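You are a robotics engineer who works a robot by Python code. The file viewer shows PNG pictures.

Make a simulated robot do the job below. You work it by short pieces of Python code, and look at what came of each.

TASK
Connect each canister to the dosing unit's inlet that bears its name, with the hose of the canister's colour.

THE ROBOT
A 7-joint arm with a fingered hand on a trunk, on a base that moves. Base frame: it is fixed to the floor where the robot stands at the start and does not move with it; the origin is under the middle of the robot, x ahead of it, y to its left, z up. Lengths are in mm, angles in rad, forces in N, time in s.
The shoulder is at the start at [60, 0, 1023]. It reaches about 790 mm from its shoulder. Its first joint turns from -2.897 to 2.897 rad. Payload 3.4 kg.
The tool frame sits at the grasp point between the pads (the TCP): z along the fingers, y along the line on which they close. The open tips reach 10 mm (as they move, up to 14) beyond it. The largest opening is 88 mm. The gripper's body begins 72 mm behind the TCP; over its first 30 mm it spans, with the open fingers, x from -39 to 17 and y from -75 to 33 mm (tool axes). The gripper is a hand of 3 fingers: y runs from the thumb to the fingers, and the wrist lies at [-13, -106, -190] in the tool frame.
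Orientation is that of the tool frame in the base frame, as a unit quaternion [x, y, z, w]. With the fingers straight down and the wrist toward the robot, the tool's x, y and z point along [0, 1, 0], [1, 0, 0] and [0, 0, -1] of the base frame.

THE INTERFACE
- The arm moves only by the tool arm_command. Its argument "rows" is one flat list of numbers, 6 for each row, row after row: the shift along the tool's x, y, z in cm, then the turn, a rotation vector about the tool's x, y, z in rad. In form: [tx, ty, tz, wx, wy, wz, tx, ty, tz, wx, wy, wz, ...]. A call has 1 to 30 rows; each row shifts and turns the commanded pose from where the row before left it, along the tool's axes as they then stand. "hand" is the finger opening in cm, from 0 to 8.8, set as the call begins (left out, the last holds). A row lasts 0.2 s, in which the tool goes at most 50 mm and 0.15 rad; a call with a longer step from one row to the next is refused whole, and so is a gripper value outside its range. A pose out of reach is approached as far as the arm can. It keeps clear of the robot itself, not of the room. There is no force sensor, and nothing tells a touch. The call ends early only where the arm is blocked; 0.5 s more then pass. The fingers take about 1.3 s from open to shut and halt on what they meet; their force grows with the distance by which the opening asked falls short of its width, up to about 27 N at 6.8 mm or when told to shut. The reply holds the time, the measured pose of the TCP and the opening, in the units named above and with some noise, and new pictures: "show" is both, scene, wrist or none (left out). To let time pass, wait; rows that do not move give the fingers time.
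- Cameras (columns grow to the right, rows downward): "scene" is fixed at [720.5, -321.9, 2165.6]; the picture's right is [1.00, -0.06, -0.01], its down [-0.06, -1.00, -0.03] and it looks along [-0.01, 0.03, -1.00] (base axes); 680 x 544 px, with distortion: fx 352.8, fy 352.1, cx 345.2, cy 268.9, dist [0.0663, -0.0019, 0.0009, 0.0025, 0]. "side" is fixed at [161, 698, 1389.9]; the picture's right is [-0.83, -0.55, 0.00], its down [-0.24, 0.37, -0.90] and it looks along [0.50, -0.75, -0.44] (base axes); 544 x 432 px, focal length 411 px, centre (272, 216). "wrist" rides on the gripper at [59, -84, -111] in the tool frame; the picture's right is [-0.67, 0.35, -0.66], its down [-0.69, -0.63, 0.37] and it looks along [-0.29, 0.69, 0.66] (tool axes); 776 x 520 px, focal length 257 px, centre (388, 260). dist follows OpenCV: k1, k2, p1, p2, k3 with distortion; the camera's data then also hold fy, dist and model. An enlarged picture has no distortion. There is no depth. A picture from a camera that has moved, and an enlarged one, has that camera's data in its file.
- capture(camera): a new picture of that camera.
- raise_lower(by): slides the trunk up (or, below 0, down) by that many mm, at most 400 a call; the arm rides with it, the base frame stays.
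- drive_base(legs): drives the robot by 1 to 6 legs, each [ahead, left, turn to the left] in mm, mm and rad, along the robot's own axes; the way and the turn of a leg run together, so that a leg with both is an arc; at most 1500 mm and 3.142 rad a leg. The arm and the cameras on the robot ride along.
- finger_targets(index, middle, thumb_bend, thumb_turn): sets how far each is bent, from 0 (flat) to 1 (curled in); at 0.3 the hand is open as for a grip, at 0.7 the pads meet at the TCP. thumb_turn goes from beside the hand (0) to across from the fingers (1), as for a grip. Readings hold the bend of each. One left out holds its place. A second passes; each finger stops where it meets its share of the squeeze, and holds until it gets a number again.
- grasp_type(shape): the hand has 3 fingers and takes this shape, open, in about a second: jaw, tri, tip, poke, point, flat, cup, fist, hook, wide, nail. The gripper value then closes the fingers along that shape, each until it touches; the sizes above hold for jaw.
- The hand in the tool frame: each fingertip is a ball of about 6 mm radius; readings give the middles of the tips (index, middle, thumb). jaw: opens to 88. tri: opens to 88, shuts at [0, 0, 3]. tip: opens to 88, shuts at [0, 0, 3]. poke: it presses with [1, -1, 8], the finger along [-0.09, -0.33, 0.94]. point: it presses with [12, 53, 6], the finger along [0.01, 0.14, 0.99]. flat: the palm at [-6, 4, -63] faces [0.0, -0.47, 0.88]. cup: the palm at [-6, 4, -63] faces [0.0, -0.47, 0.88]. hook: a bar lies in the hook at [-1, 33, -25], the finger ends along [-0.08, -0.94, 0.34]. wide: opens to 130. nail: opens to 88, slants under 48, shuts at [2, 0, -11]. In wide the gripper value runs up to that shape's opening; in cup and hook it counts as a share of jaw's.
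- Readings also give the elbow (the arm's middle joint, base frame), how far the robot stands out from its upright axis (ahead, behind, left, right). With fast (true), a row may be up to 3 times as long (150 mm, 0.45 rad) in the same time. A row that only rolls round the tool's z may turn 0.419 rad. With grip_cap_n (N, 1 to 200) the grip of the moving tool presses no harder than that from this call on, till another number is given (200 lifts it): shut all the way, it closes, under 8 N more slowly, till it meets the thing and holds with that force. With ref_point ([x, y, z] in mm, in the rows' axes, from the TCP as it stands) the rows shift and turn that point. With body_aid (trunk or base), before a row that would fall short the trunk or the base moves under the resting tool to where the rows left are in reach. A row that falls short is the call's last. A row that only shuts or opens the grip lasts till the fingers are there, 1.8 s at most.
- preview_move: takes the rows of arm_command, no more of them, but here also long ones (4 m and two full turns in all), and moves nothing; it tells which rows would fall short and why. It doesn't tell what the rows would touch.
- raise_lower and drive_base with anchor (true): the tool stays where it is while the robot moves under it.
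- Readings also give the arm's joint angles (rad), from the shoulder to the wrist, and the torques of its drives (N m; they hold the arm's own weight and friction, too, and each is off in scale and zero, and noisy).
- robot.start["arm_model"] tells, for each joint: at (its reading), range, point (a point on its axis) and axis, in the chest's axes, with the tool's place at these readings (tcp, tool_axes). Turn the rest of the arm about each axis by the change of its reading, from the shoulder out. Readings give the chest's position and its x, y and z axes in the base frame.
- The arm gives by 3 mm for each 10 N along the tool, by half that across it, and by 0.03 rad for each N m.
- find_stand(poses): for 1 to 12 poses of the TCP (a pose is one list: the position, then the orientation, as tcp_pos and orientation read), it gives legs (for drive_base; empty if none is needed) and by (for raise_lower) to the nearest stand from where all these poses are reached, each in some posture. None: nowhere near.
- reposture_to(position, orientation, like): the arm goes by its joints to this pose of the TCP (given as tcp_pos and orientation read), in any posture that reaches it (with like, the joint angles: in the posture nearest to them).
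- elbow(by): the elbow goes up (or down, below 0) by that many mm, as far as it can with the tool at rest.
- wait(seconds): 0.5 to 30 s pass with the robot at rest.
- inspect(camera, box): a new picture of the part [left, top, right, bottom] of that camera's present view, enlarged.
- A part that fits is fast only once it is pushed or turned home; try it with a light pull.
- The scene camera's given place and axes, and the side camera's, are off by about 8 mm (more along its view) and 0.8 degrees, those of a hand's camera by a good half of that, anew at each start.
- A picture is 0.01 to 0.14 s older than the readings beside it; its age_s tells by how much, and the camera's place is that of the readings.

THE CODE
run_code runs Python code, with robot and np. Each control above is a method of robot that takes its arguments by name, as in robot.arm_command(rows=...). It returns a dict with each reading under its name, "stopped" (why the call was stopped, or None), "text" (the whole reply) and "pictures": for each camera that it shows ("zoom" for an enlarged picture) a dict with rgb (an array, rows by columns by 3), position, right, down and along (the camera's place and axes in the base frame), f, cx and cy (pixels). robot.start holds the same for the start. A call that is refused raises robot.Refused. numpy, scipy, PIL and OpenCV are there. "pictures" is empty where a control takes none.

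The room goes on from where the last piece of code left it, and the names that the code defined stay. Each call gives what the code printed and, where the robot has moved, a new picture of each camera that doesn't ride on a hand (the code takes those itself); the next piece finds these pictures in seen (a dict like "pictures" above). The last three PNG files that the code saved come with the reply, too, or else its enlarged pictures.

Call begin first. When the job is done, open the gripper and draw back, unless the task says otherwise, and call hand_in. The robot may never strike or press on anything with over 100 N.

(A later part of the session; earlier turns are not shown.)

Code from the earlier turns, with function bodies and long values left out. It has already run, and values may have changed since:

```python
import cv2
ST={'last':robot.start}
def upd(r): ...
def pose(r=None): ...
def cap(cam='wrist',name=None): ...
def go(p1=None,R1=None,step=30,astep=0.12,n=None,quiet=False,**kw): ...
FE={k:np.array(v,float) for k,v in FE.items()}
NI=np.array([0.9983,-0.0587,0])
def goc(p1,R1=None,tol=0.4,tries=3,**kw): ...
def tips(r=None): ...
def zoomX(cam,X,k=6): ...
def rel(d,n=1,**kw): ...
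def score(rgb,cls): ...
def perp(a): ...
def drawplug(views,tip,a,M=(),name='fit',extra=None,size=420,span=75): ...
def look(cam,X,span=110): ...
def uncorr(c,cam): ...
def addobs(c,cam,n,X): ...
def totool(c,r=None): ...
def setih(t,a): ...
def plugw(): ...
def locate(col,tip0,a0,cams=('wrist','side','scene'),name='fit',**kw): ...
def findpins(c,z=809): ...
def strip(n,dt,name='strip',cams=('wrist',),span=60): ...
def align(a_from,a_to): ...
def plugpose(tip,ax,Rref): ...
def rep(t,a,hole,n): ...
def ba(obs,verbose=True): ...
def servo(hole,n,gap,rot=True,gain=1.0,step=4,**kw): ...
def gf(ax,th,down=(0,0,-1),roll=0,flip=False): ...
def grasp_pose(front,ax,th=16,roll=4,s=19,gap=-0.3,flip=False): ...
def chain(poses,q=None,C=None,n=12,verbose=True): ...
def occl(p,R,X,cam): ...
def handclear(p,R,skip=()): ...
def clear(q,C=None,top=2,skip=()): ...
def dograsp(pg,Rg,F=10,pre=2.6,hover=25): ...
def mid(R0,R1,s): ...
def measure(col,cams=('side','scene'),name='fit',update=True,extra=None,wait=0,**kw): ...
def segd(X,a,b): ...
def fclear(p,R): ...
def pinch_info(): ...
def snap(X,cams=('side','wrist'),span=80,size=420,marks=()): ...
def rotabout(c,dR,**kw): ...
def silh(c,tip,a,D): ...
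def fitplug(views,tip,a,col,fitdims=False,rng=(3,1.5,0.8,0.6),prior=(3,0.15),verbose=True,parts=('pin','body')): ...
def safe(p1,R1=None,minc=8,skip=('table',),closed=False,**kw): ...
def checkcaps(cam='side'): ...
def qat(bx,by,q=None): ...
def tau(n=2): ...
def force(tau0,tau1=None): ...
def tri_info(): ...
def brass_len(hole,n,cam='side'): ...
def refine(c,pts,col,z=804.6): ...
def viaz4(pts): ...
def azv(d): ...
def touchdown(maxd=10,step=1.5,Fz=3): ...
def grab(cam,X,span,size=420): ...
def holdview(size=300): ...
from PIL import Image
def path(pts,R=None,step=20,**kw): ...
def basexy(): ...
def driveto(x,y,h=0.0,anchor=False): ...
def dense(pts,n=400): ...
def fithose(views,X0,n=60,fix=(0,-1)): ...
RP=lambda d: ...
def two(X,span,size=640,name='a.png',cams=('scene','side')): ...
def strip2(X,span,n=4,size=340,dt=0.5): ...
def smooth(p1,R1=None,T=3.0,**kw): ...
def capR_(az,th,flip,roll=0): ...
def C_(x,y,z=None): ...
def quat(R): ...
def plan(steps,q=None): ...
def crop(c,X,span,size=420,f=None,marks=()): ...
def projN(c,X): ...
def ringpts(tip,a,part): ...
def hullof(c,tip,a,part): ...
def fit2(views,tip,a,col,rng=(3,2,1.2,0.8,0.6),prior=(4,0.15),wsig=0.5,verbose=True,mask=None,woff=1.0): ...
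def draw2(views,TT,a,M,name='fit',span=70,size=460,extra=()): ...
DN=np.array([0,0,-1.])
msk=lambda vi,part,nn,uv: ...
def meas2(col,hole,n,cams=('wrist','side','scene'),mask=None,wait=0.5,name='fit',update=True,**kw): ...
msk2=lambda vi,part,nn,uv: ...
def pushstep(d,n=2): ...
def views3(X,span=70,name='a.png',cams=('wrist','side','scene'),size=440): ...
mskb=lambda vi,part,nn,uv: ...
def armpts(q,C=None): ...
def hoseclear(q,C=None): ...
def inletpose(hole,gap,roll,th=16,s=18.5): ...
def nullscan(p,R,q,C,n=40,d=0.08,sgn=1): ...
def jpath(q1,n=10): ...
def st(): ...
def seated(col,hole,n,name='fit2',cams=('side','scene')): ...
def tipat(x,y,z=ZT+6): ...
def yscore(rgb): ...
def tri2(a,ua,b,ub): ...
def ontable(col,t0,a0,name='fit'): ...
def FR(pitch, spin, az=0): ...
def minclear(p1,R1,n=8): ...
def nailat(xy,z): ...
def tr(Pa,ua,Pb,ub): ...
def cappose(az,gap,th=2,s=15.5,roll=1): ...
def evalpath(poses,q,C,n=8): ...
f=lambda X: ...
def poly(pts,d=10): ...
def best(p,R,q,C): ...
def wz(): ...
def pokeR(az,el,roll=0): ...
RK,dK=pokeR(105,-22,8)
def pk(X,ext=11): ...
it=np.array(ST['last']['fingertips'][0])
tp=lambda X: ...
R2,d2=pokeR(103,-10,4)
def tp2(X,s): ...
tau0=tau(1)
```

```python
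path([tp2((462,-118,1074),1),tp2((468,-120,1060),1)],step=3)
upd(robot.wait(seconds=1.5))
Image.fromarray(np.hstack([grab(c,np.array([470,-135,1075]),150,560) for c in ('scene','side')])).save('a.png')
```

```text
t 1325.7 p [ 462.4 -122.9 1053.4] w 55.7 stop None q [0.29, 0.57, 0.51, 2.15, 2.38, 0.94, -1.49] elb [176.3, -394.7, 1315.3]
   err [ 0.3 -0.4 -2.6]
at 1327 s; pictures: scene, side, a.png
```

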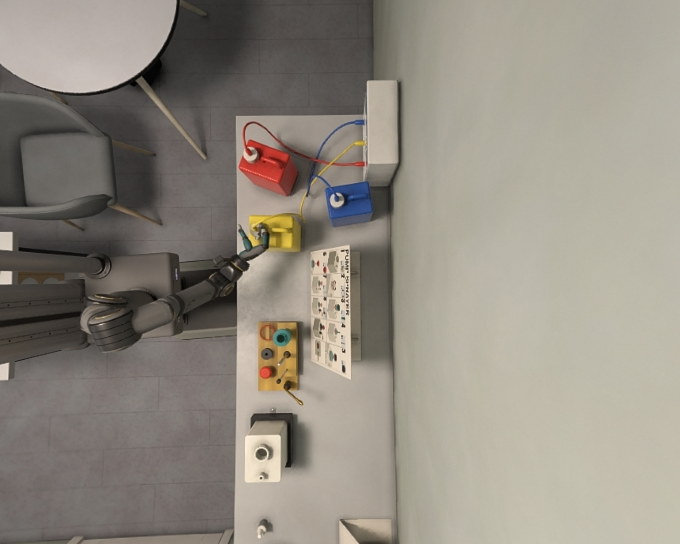

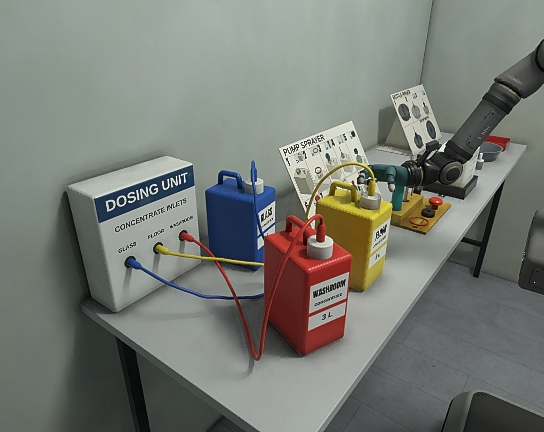

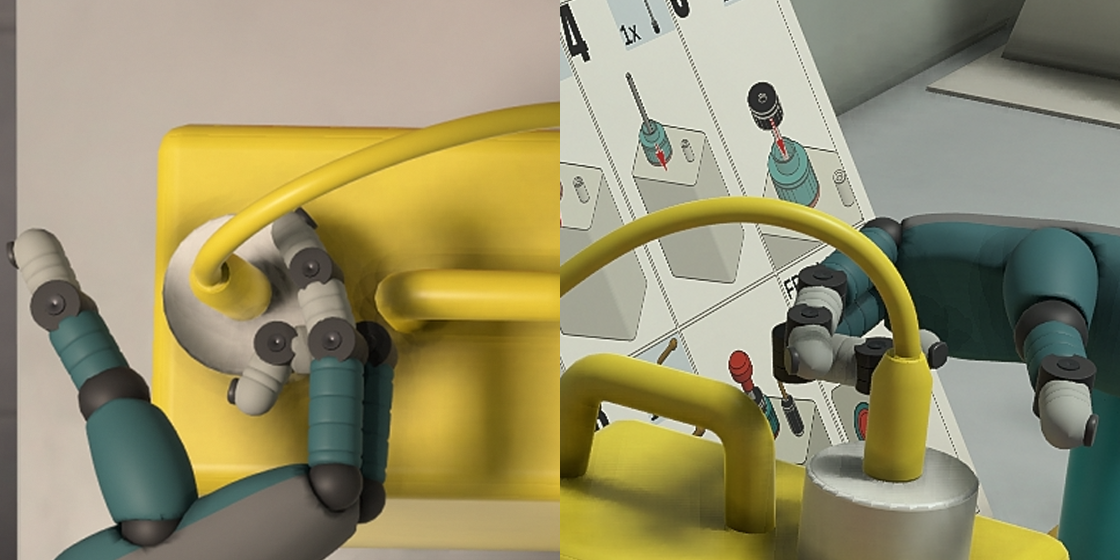

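```python
p,R=pose()
pts=[(p-d2*45+[0,0,2],R),(p-d2*110+[0,0,40],R),(np.array([400,-330,1180.]),R)]
plan(pts)
path(pts[:1],step=6);path(pts[1:],step=20)
upd(robot.grasp_type(shape='jaw'))
upd(robot.arm_command(rows=[0.0]*6*2,hand=8.8))
upd(robot.wait(seconds=8))
ims=[]
for col,k,n in [('B','iG',NI),('Y','iF',NI),('R','iW',NI),('B','cB',DN),('Y','cY',DN),('R','cR',DN)]:
    print(col,k,end=' ');seated(col,np.array(FE[k]),n,name='tmp');ims.append(np.array(Image.open('tmp.png').resize((600,300))))
Image.fromarray(np.vstack([np.hstack(ims[:3]),np.hstack(ims[3:])])).save('a.png')
Image.fromarray(np.hstack([grab('scene',np.array([630,50,920]),600,700),grab('side',np.array([620,70,950]),660,700)])).save('b.png')
```

```text
[0.38, 0.54, 0.47, 2.14, 2.21, 0.96, -1.36] fail 0 minj6 0.94 maxstep 0.01 worst (-3, 'yelH', 'h(-10, 32, -15)', 0.08) end [(36, 'yelH', 'h(-10, 32, -15)'), (38, 'capY', 'h(0, -32, -15)')]
[0.51, 0.42, 0.42, 2.08, 1.96, 0.98, -1.06] fail 0 minj6 0.96 maxstep 0.02 worst (42, 'yelH', 'h(-10, 32, -15)', 0.08) end [(110, 'yel', 'h(-10, 32, -15)'), (112, 'yelH', 'h(-10, 32, -15)')]
[0.77, 0.04, 0.26, 2.26, 1.66, 1.3, -0.77] fail 0 minj6 1.00 maxstep 0.04 worst (119, 'yel', 'h(-10, 32, -15)', 0.08) end [(178, 'tall', 'h(-14, 30, -72)'), (225, 'card2', 'h(-12, 42, -35)')]
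t 1329.1 p [ 469.9 -165.9 1064. ] w 55.7 stop None q [0.38, 0.54, 0.47, 2.14, 2.22, 0.96, -1.36] elb [165.5, -405.5, 1321.7]
   err [-2.4  0.2  0.7]
t 1332.9 p [ 399.3 -329.3 1178.8] w 55.7 stop None q [0.74, 0.04, 0.24, 2.27, 1.67, 1.3, -0.77] elb [47.8, -386.5, 1372.6]
   err [-0.7  0.7 -1.2]
B iG tip [846.6 245.8 911.2] axis [0.997, -0.067, 0.028] n [49, 67] med 0.50 sd [0.1, 0.18, 0.23] [0.3, 0.4] woff [0.0, 0.0]
gap -16.3 lat -0.3 0.9  ang -0.5 1.6
Y iF tip [842.  171.  911.1] axis [0.998, -0.063, 0.03] n [49, 69] med 0.43 sd [0.08, 0.13, 0.2] [0.2, 0.3] woff [0.0, 0.0]
gap -16.2 lat -0.4 0.8  ang -0.3 1.7
R iW tip [837.5  97.  909.8] axis [0.999, -0.053, 0.007] n [52, 66] med 0.41 sd [0.09, 0.13, 0.24] [0.2, 0.4] woff [0.0, 0.0]
gap -15.9 lat 0.5 -0.2  ang 0.3 0.4
B cB tip [ 715.4  -49.7 1010.8] axis [-0.013, 0.024, -1.0] n [64, 37] med 0.53 sd [0.24, 0.3, 0.13] [0.6, 0.4] woff [0.0, 0.0]
gap -16.4 lat -0.6 -0.7  ang -0.8 -1.3
Y cY tip [ 447.8 -130.  1010.7] axis [0.003, -0.016, -1.0] n [68, 42] med 0.44 sd [0.18, 0.22, 0.15] [0.5, 0.3] woff [0.0, 0.0]
gap -16.3 lat 0.1 0.2  ang 0.2 0.9
R cR tip [ 444.6  119.3 1010.9] axis [0.009, -0.011, -1.0] n [58, 50] med 0.27 sd [0.15, 0.24, 0.1] [0.4, 0.2] woff [0.0, 0.0]
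gap -16.4 lat 0.3 0.4  ang 0.5 0.6
at 1342 s; pictures: scene, side, tmp.png, a.png, b.png
```

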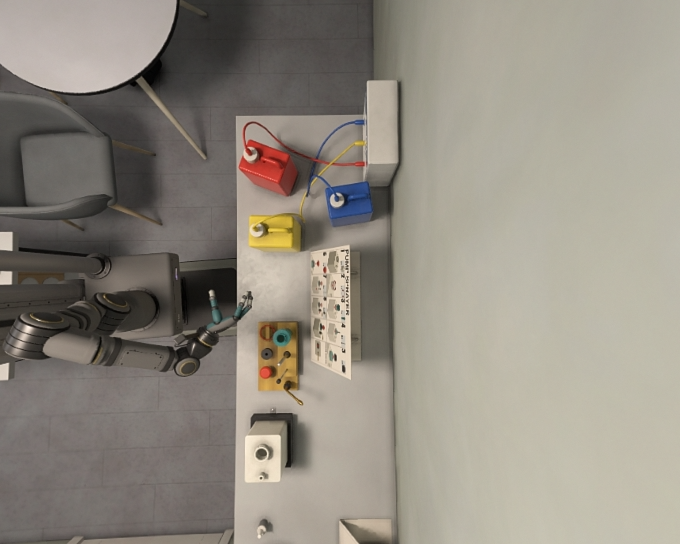

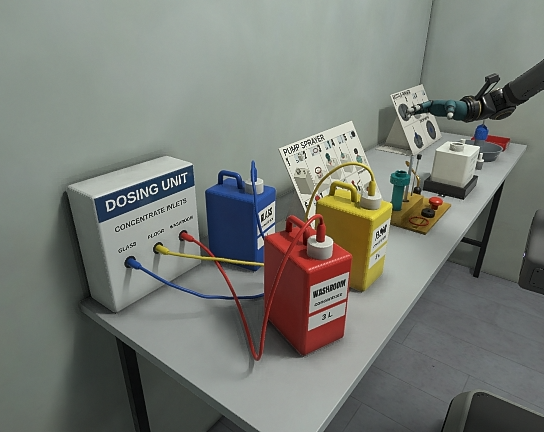

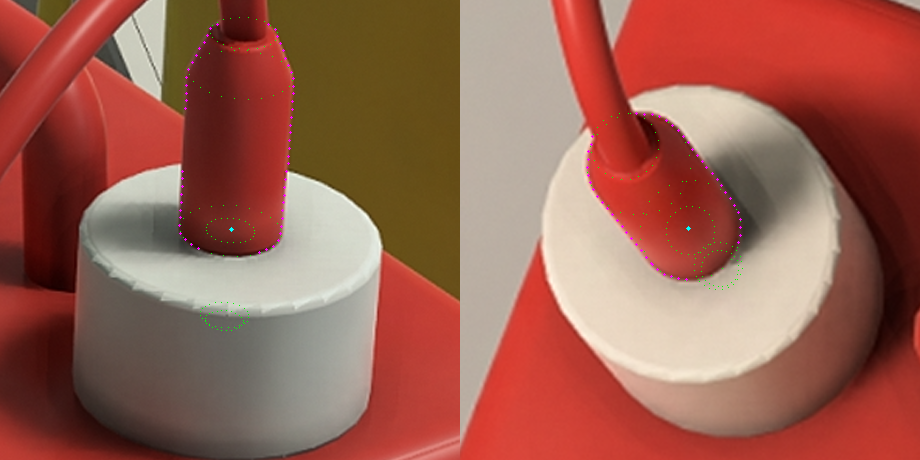

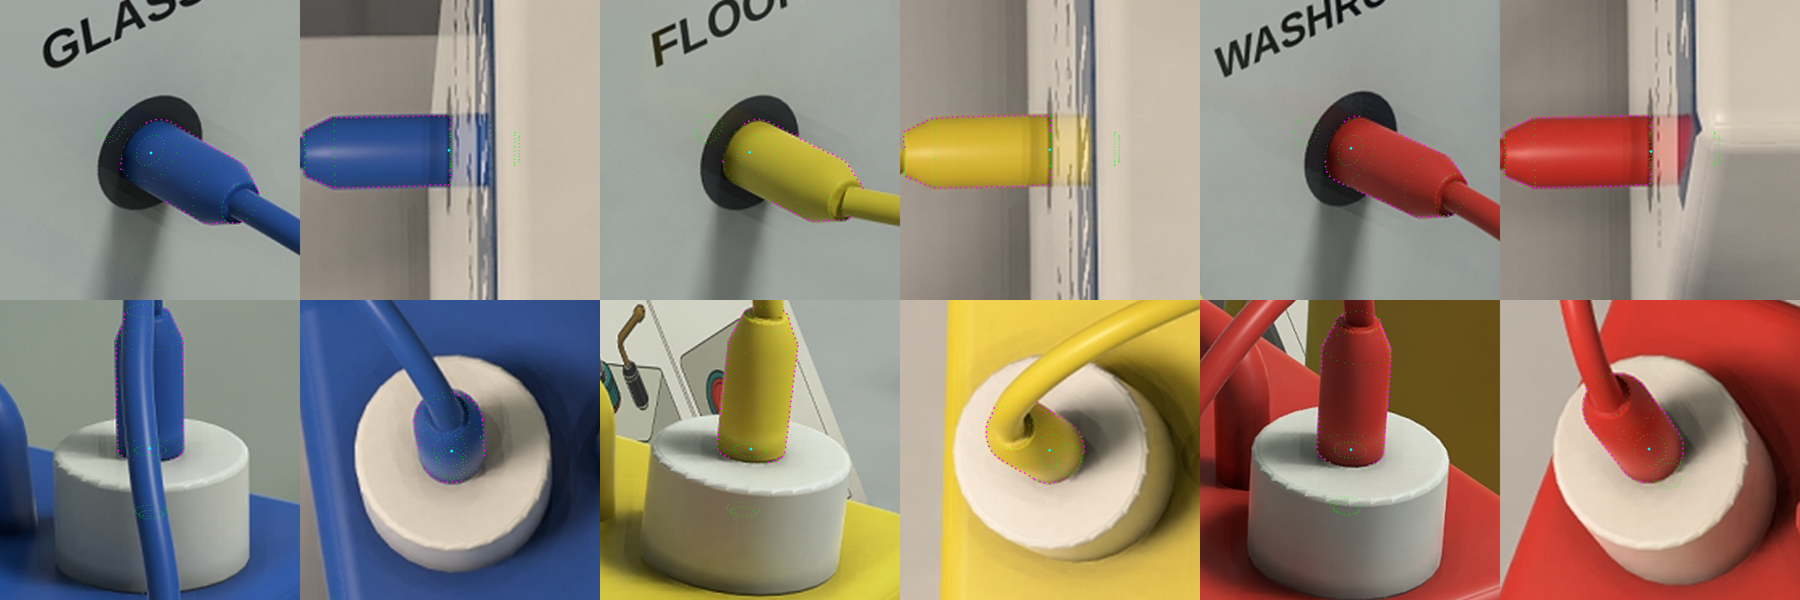

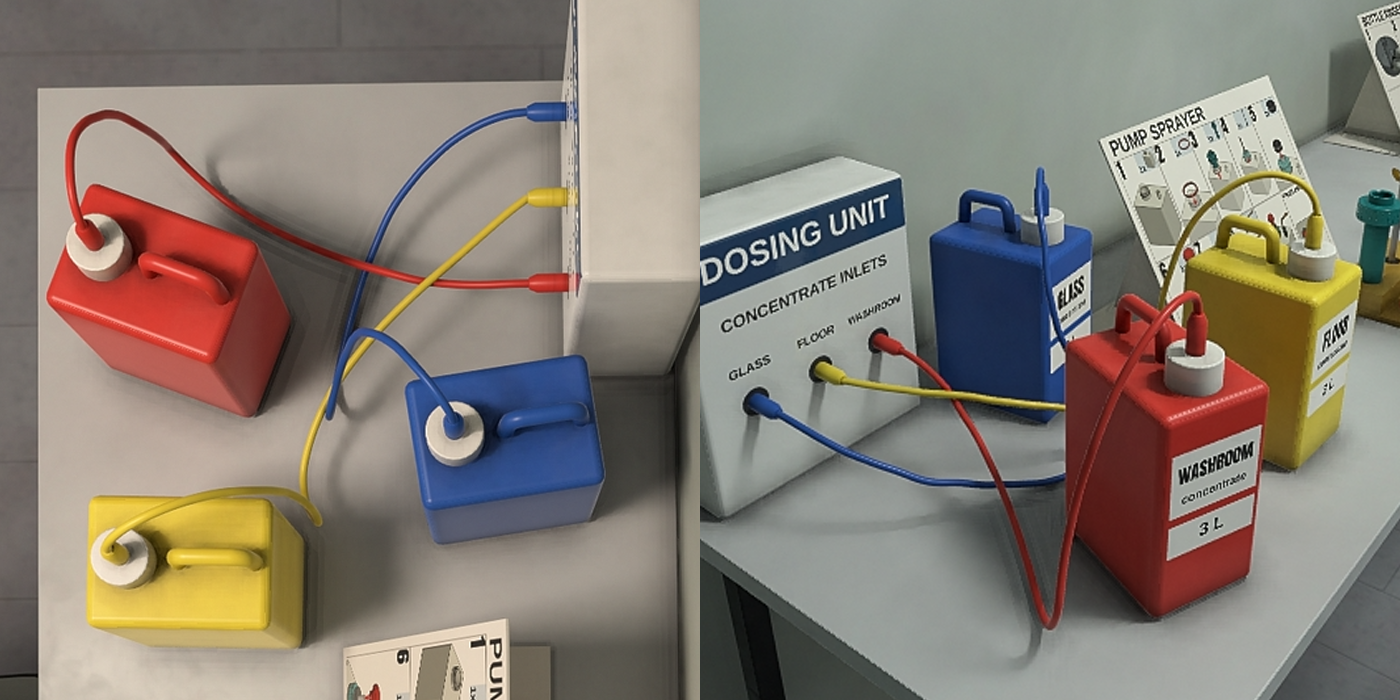

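```python
pts=[(np.array([300,-380,1200.]),pose()[1])]
plan(pts);path(pts,step=20)
A=robot.start['pictures']['side']['rgb'];B=cap('side')['rgb']
a_=np.hstack([A[70:240,360:544],B[70:240,360:544]])
Image.fromarray(a_).resize((1472,680),Image.LANCZOS).save('a.png')
A=robot.start['pictures']['scene']['rgb'].astype(float);B=cap('scene')['rgb'].astype(float)
d=np.abs(cv2.GaussianBlur(A,(0,0),1)/A[:,420:].mean()-cv2.GaussianBlur(B,(0,0),1)/B[:,420:].mean()).max(2)
Image.fromarray(np.clip(d*500,0,255).astype(np.uint8)).resize((1020,816)).save('b.png')
print(ST['last']['width'],pose()[0])
```

```text
[0.92, -0.18, 0.04, 2.42, 1.42, 1.6, -0.71] fail 0 minj6 1.32 maxstep 0.03 worst (180, 'tall', 'h(-14, 30, -72)', 0.08) end [(224, 'tall', 'h(-12, 42, -35)'), (293, 'yel', 'h(-10, 32, -15)')]
t 1344.1 p [ 300.3 -380.6 1198.3] w 87.1 stop None q [0.9, -0.18, 0.03, 2.42, 1.43, 1.59, -0.71] elb [3.4, -353.9, 1373.7]
   err [ 0.3 -0.6 -1.7]
87.1 [ 300.3 -380.6 1198.3]
at 1344 s; pictures: scene, side, a.png, b.png
```

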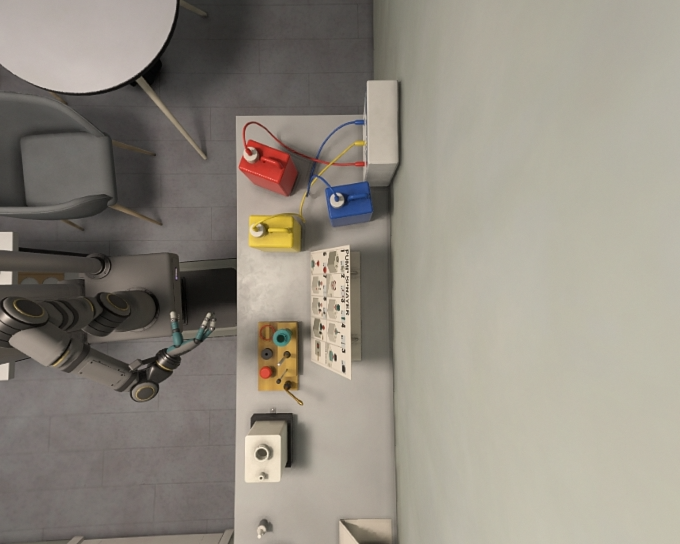

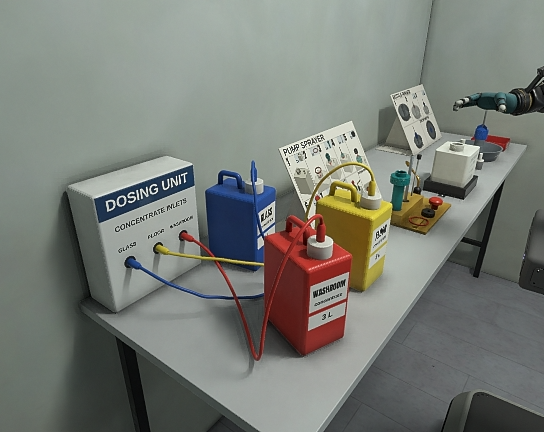

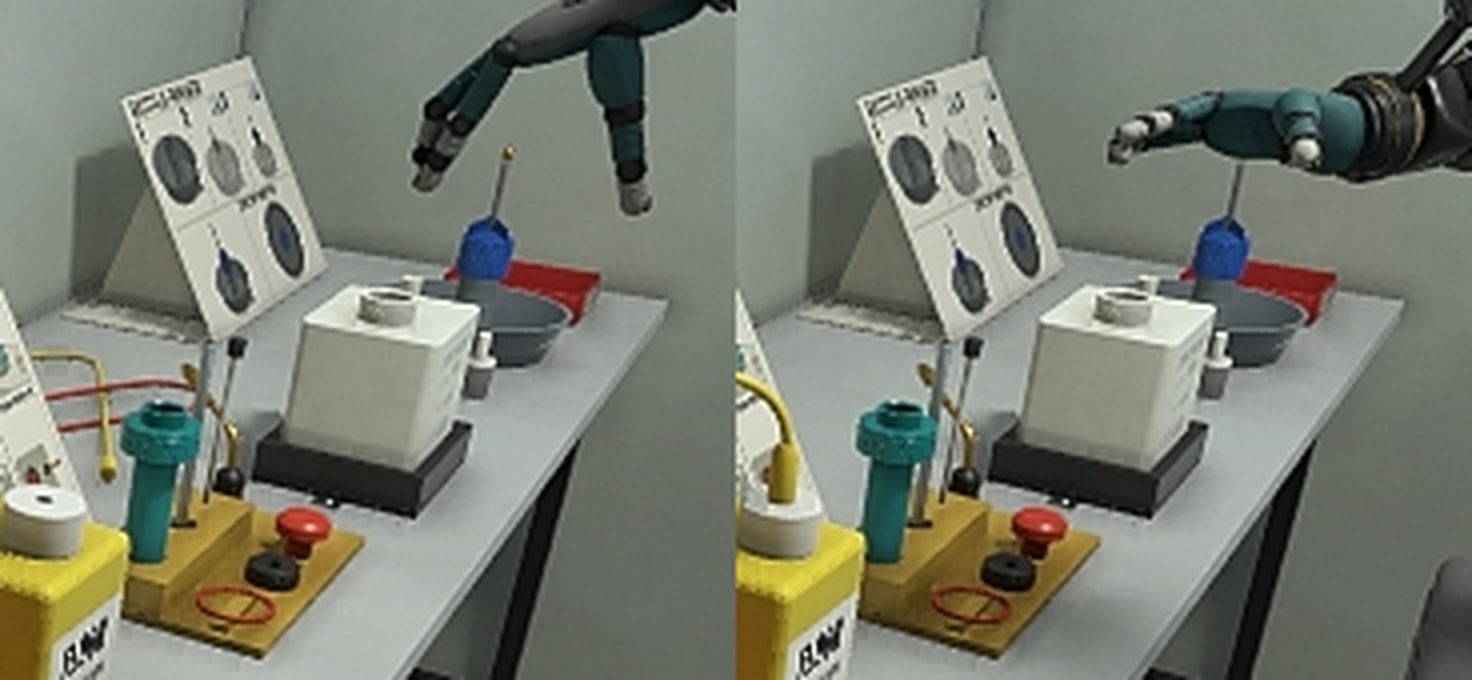

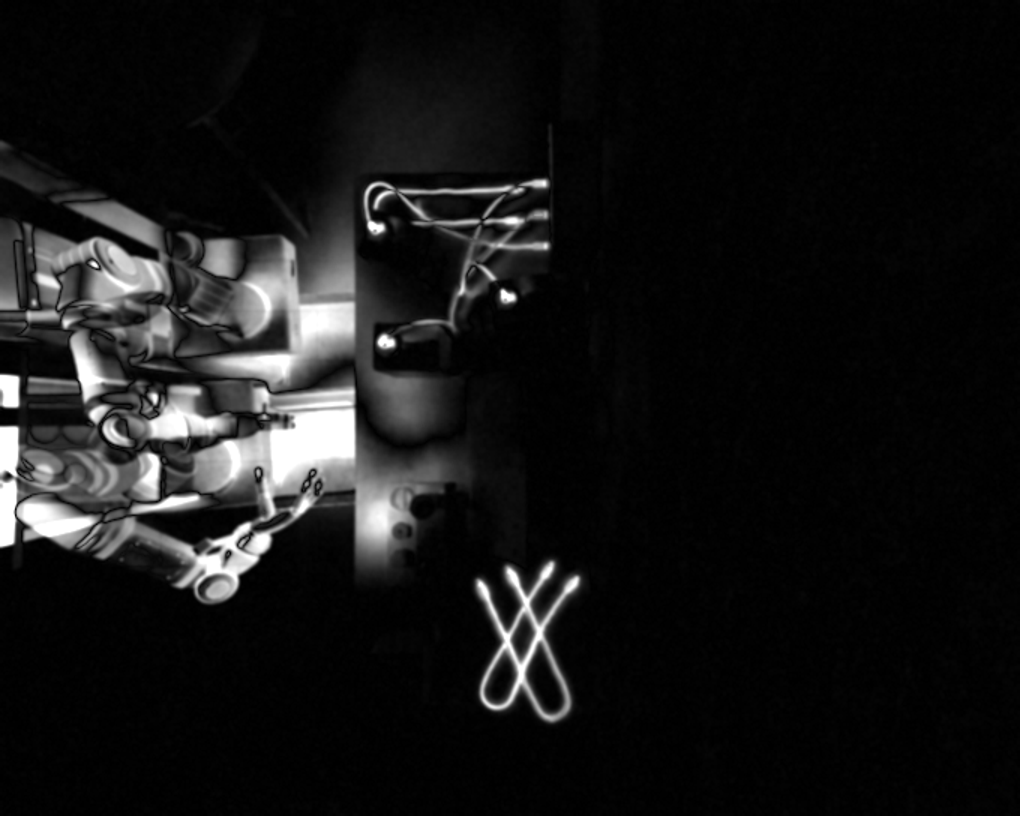

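Request:
hand_in()

```text
Handed in.
```

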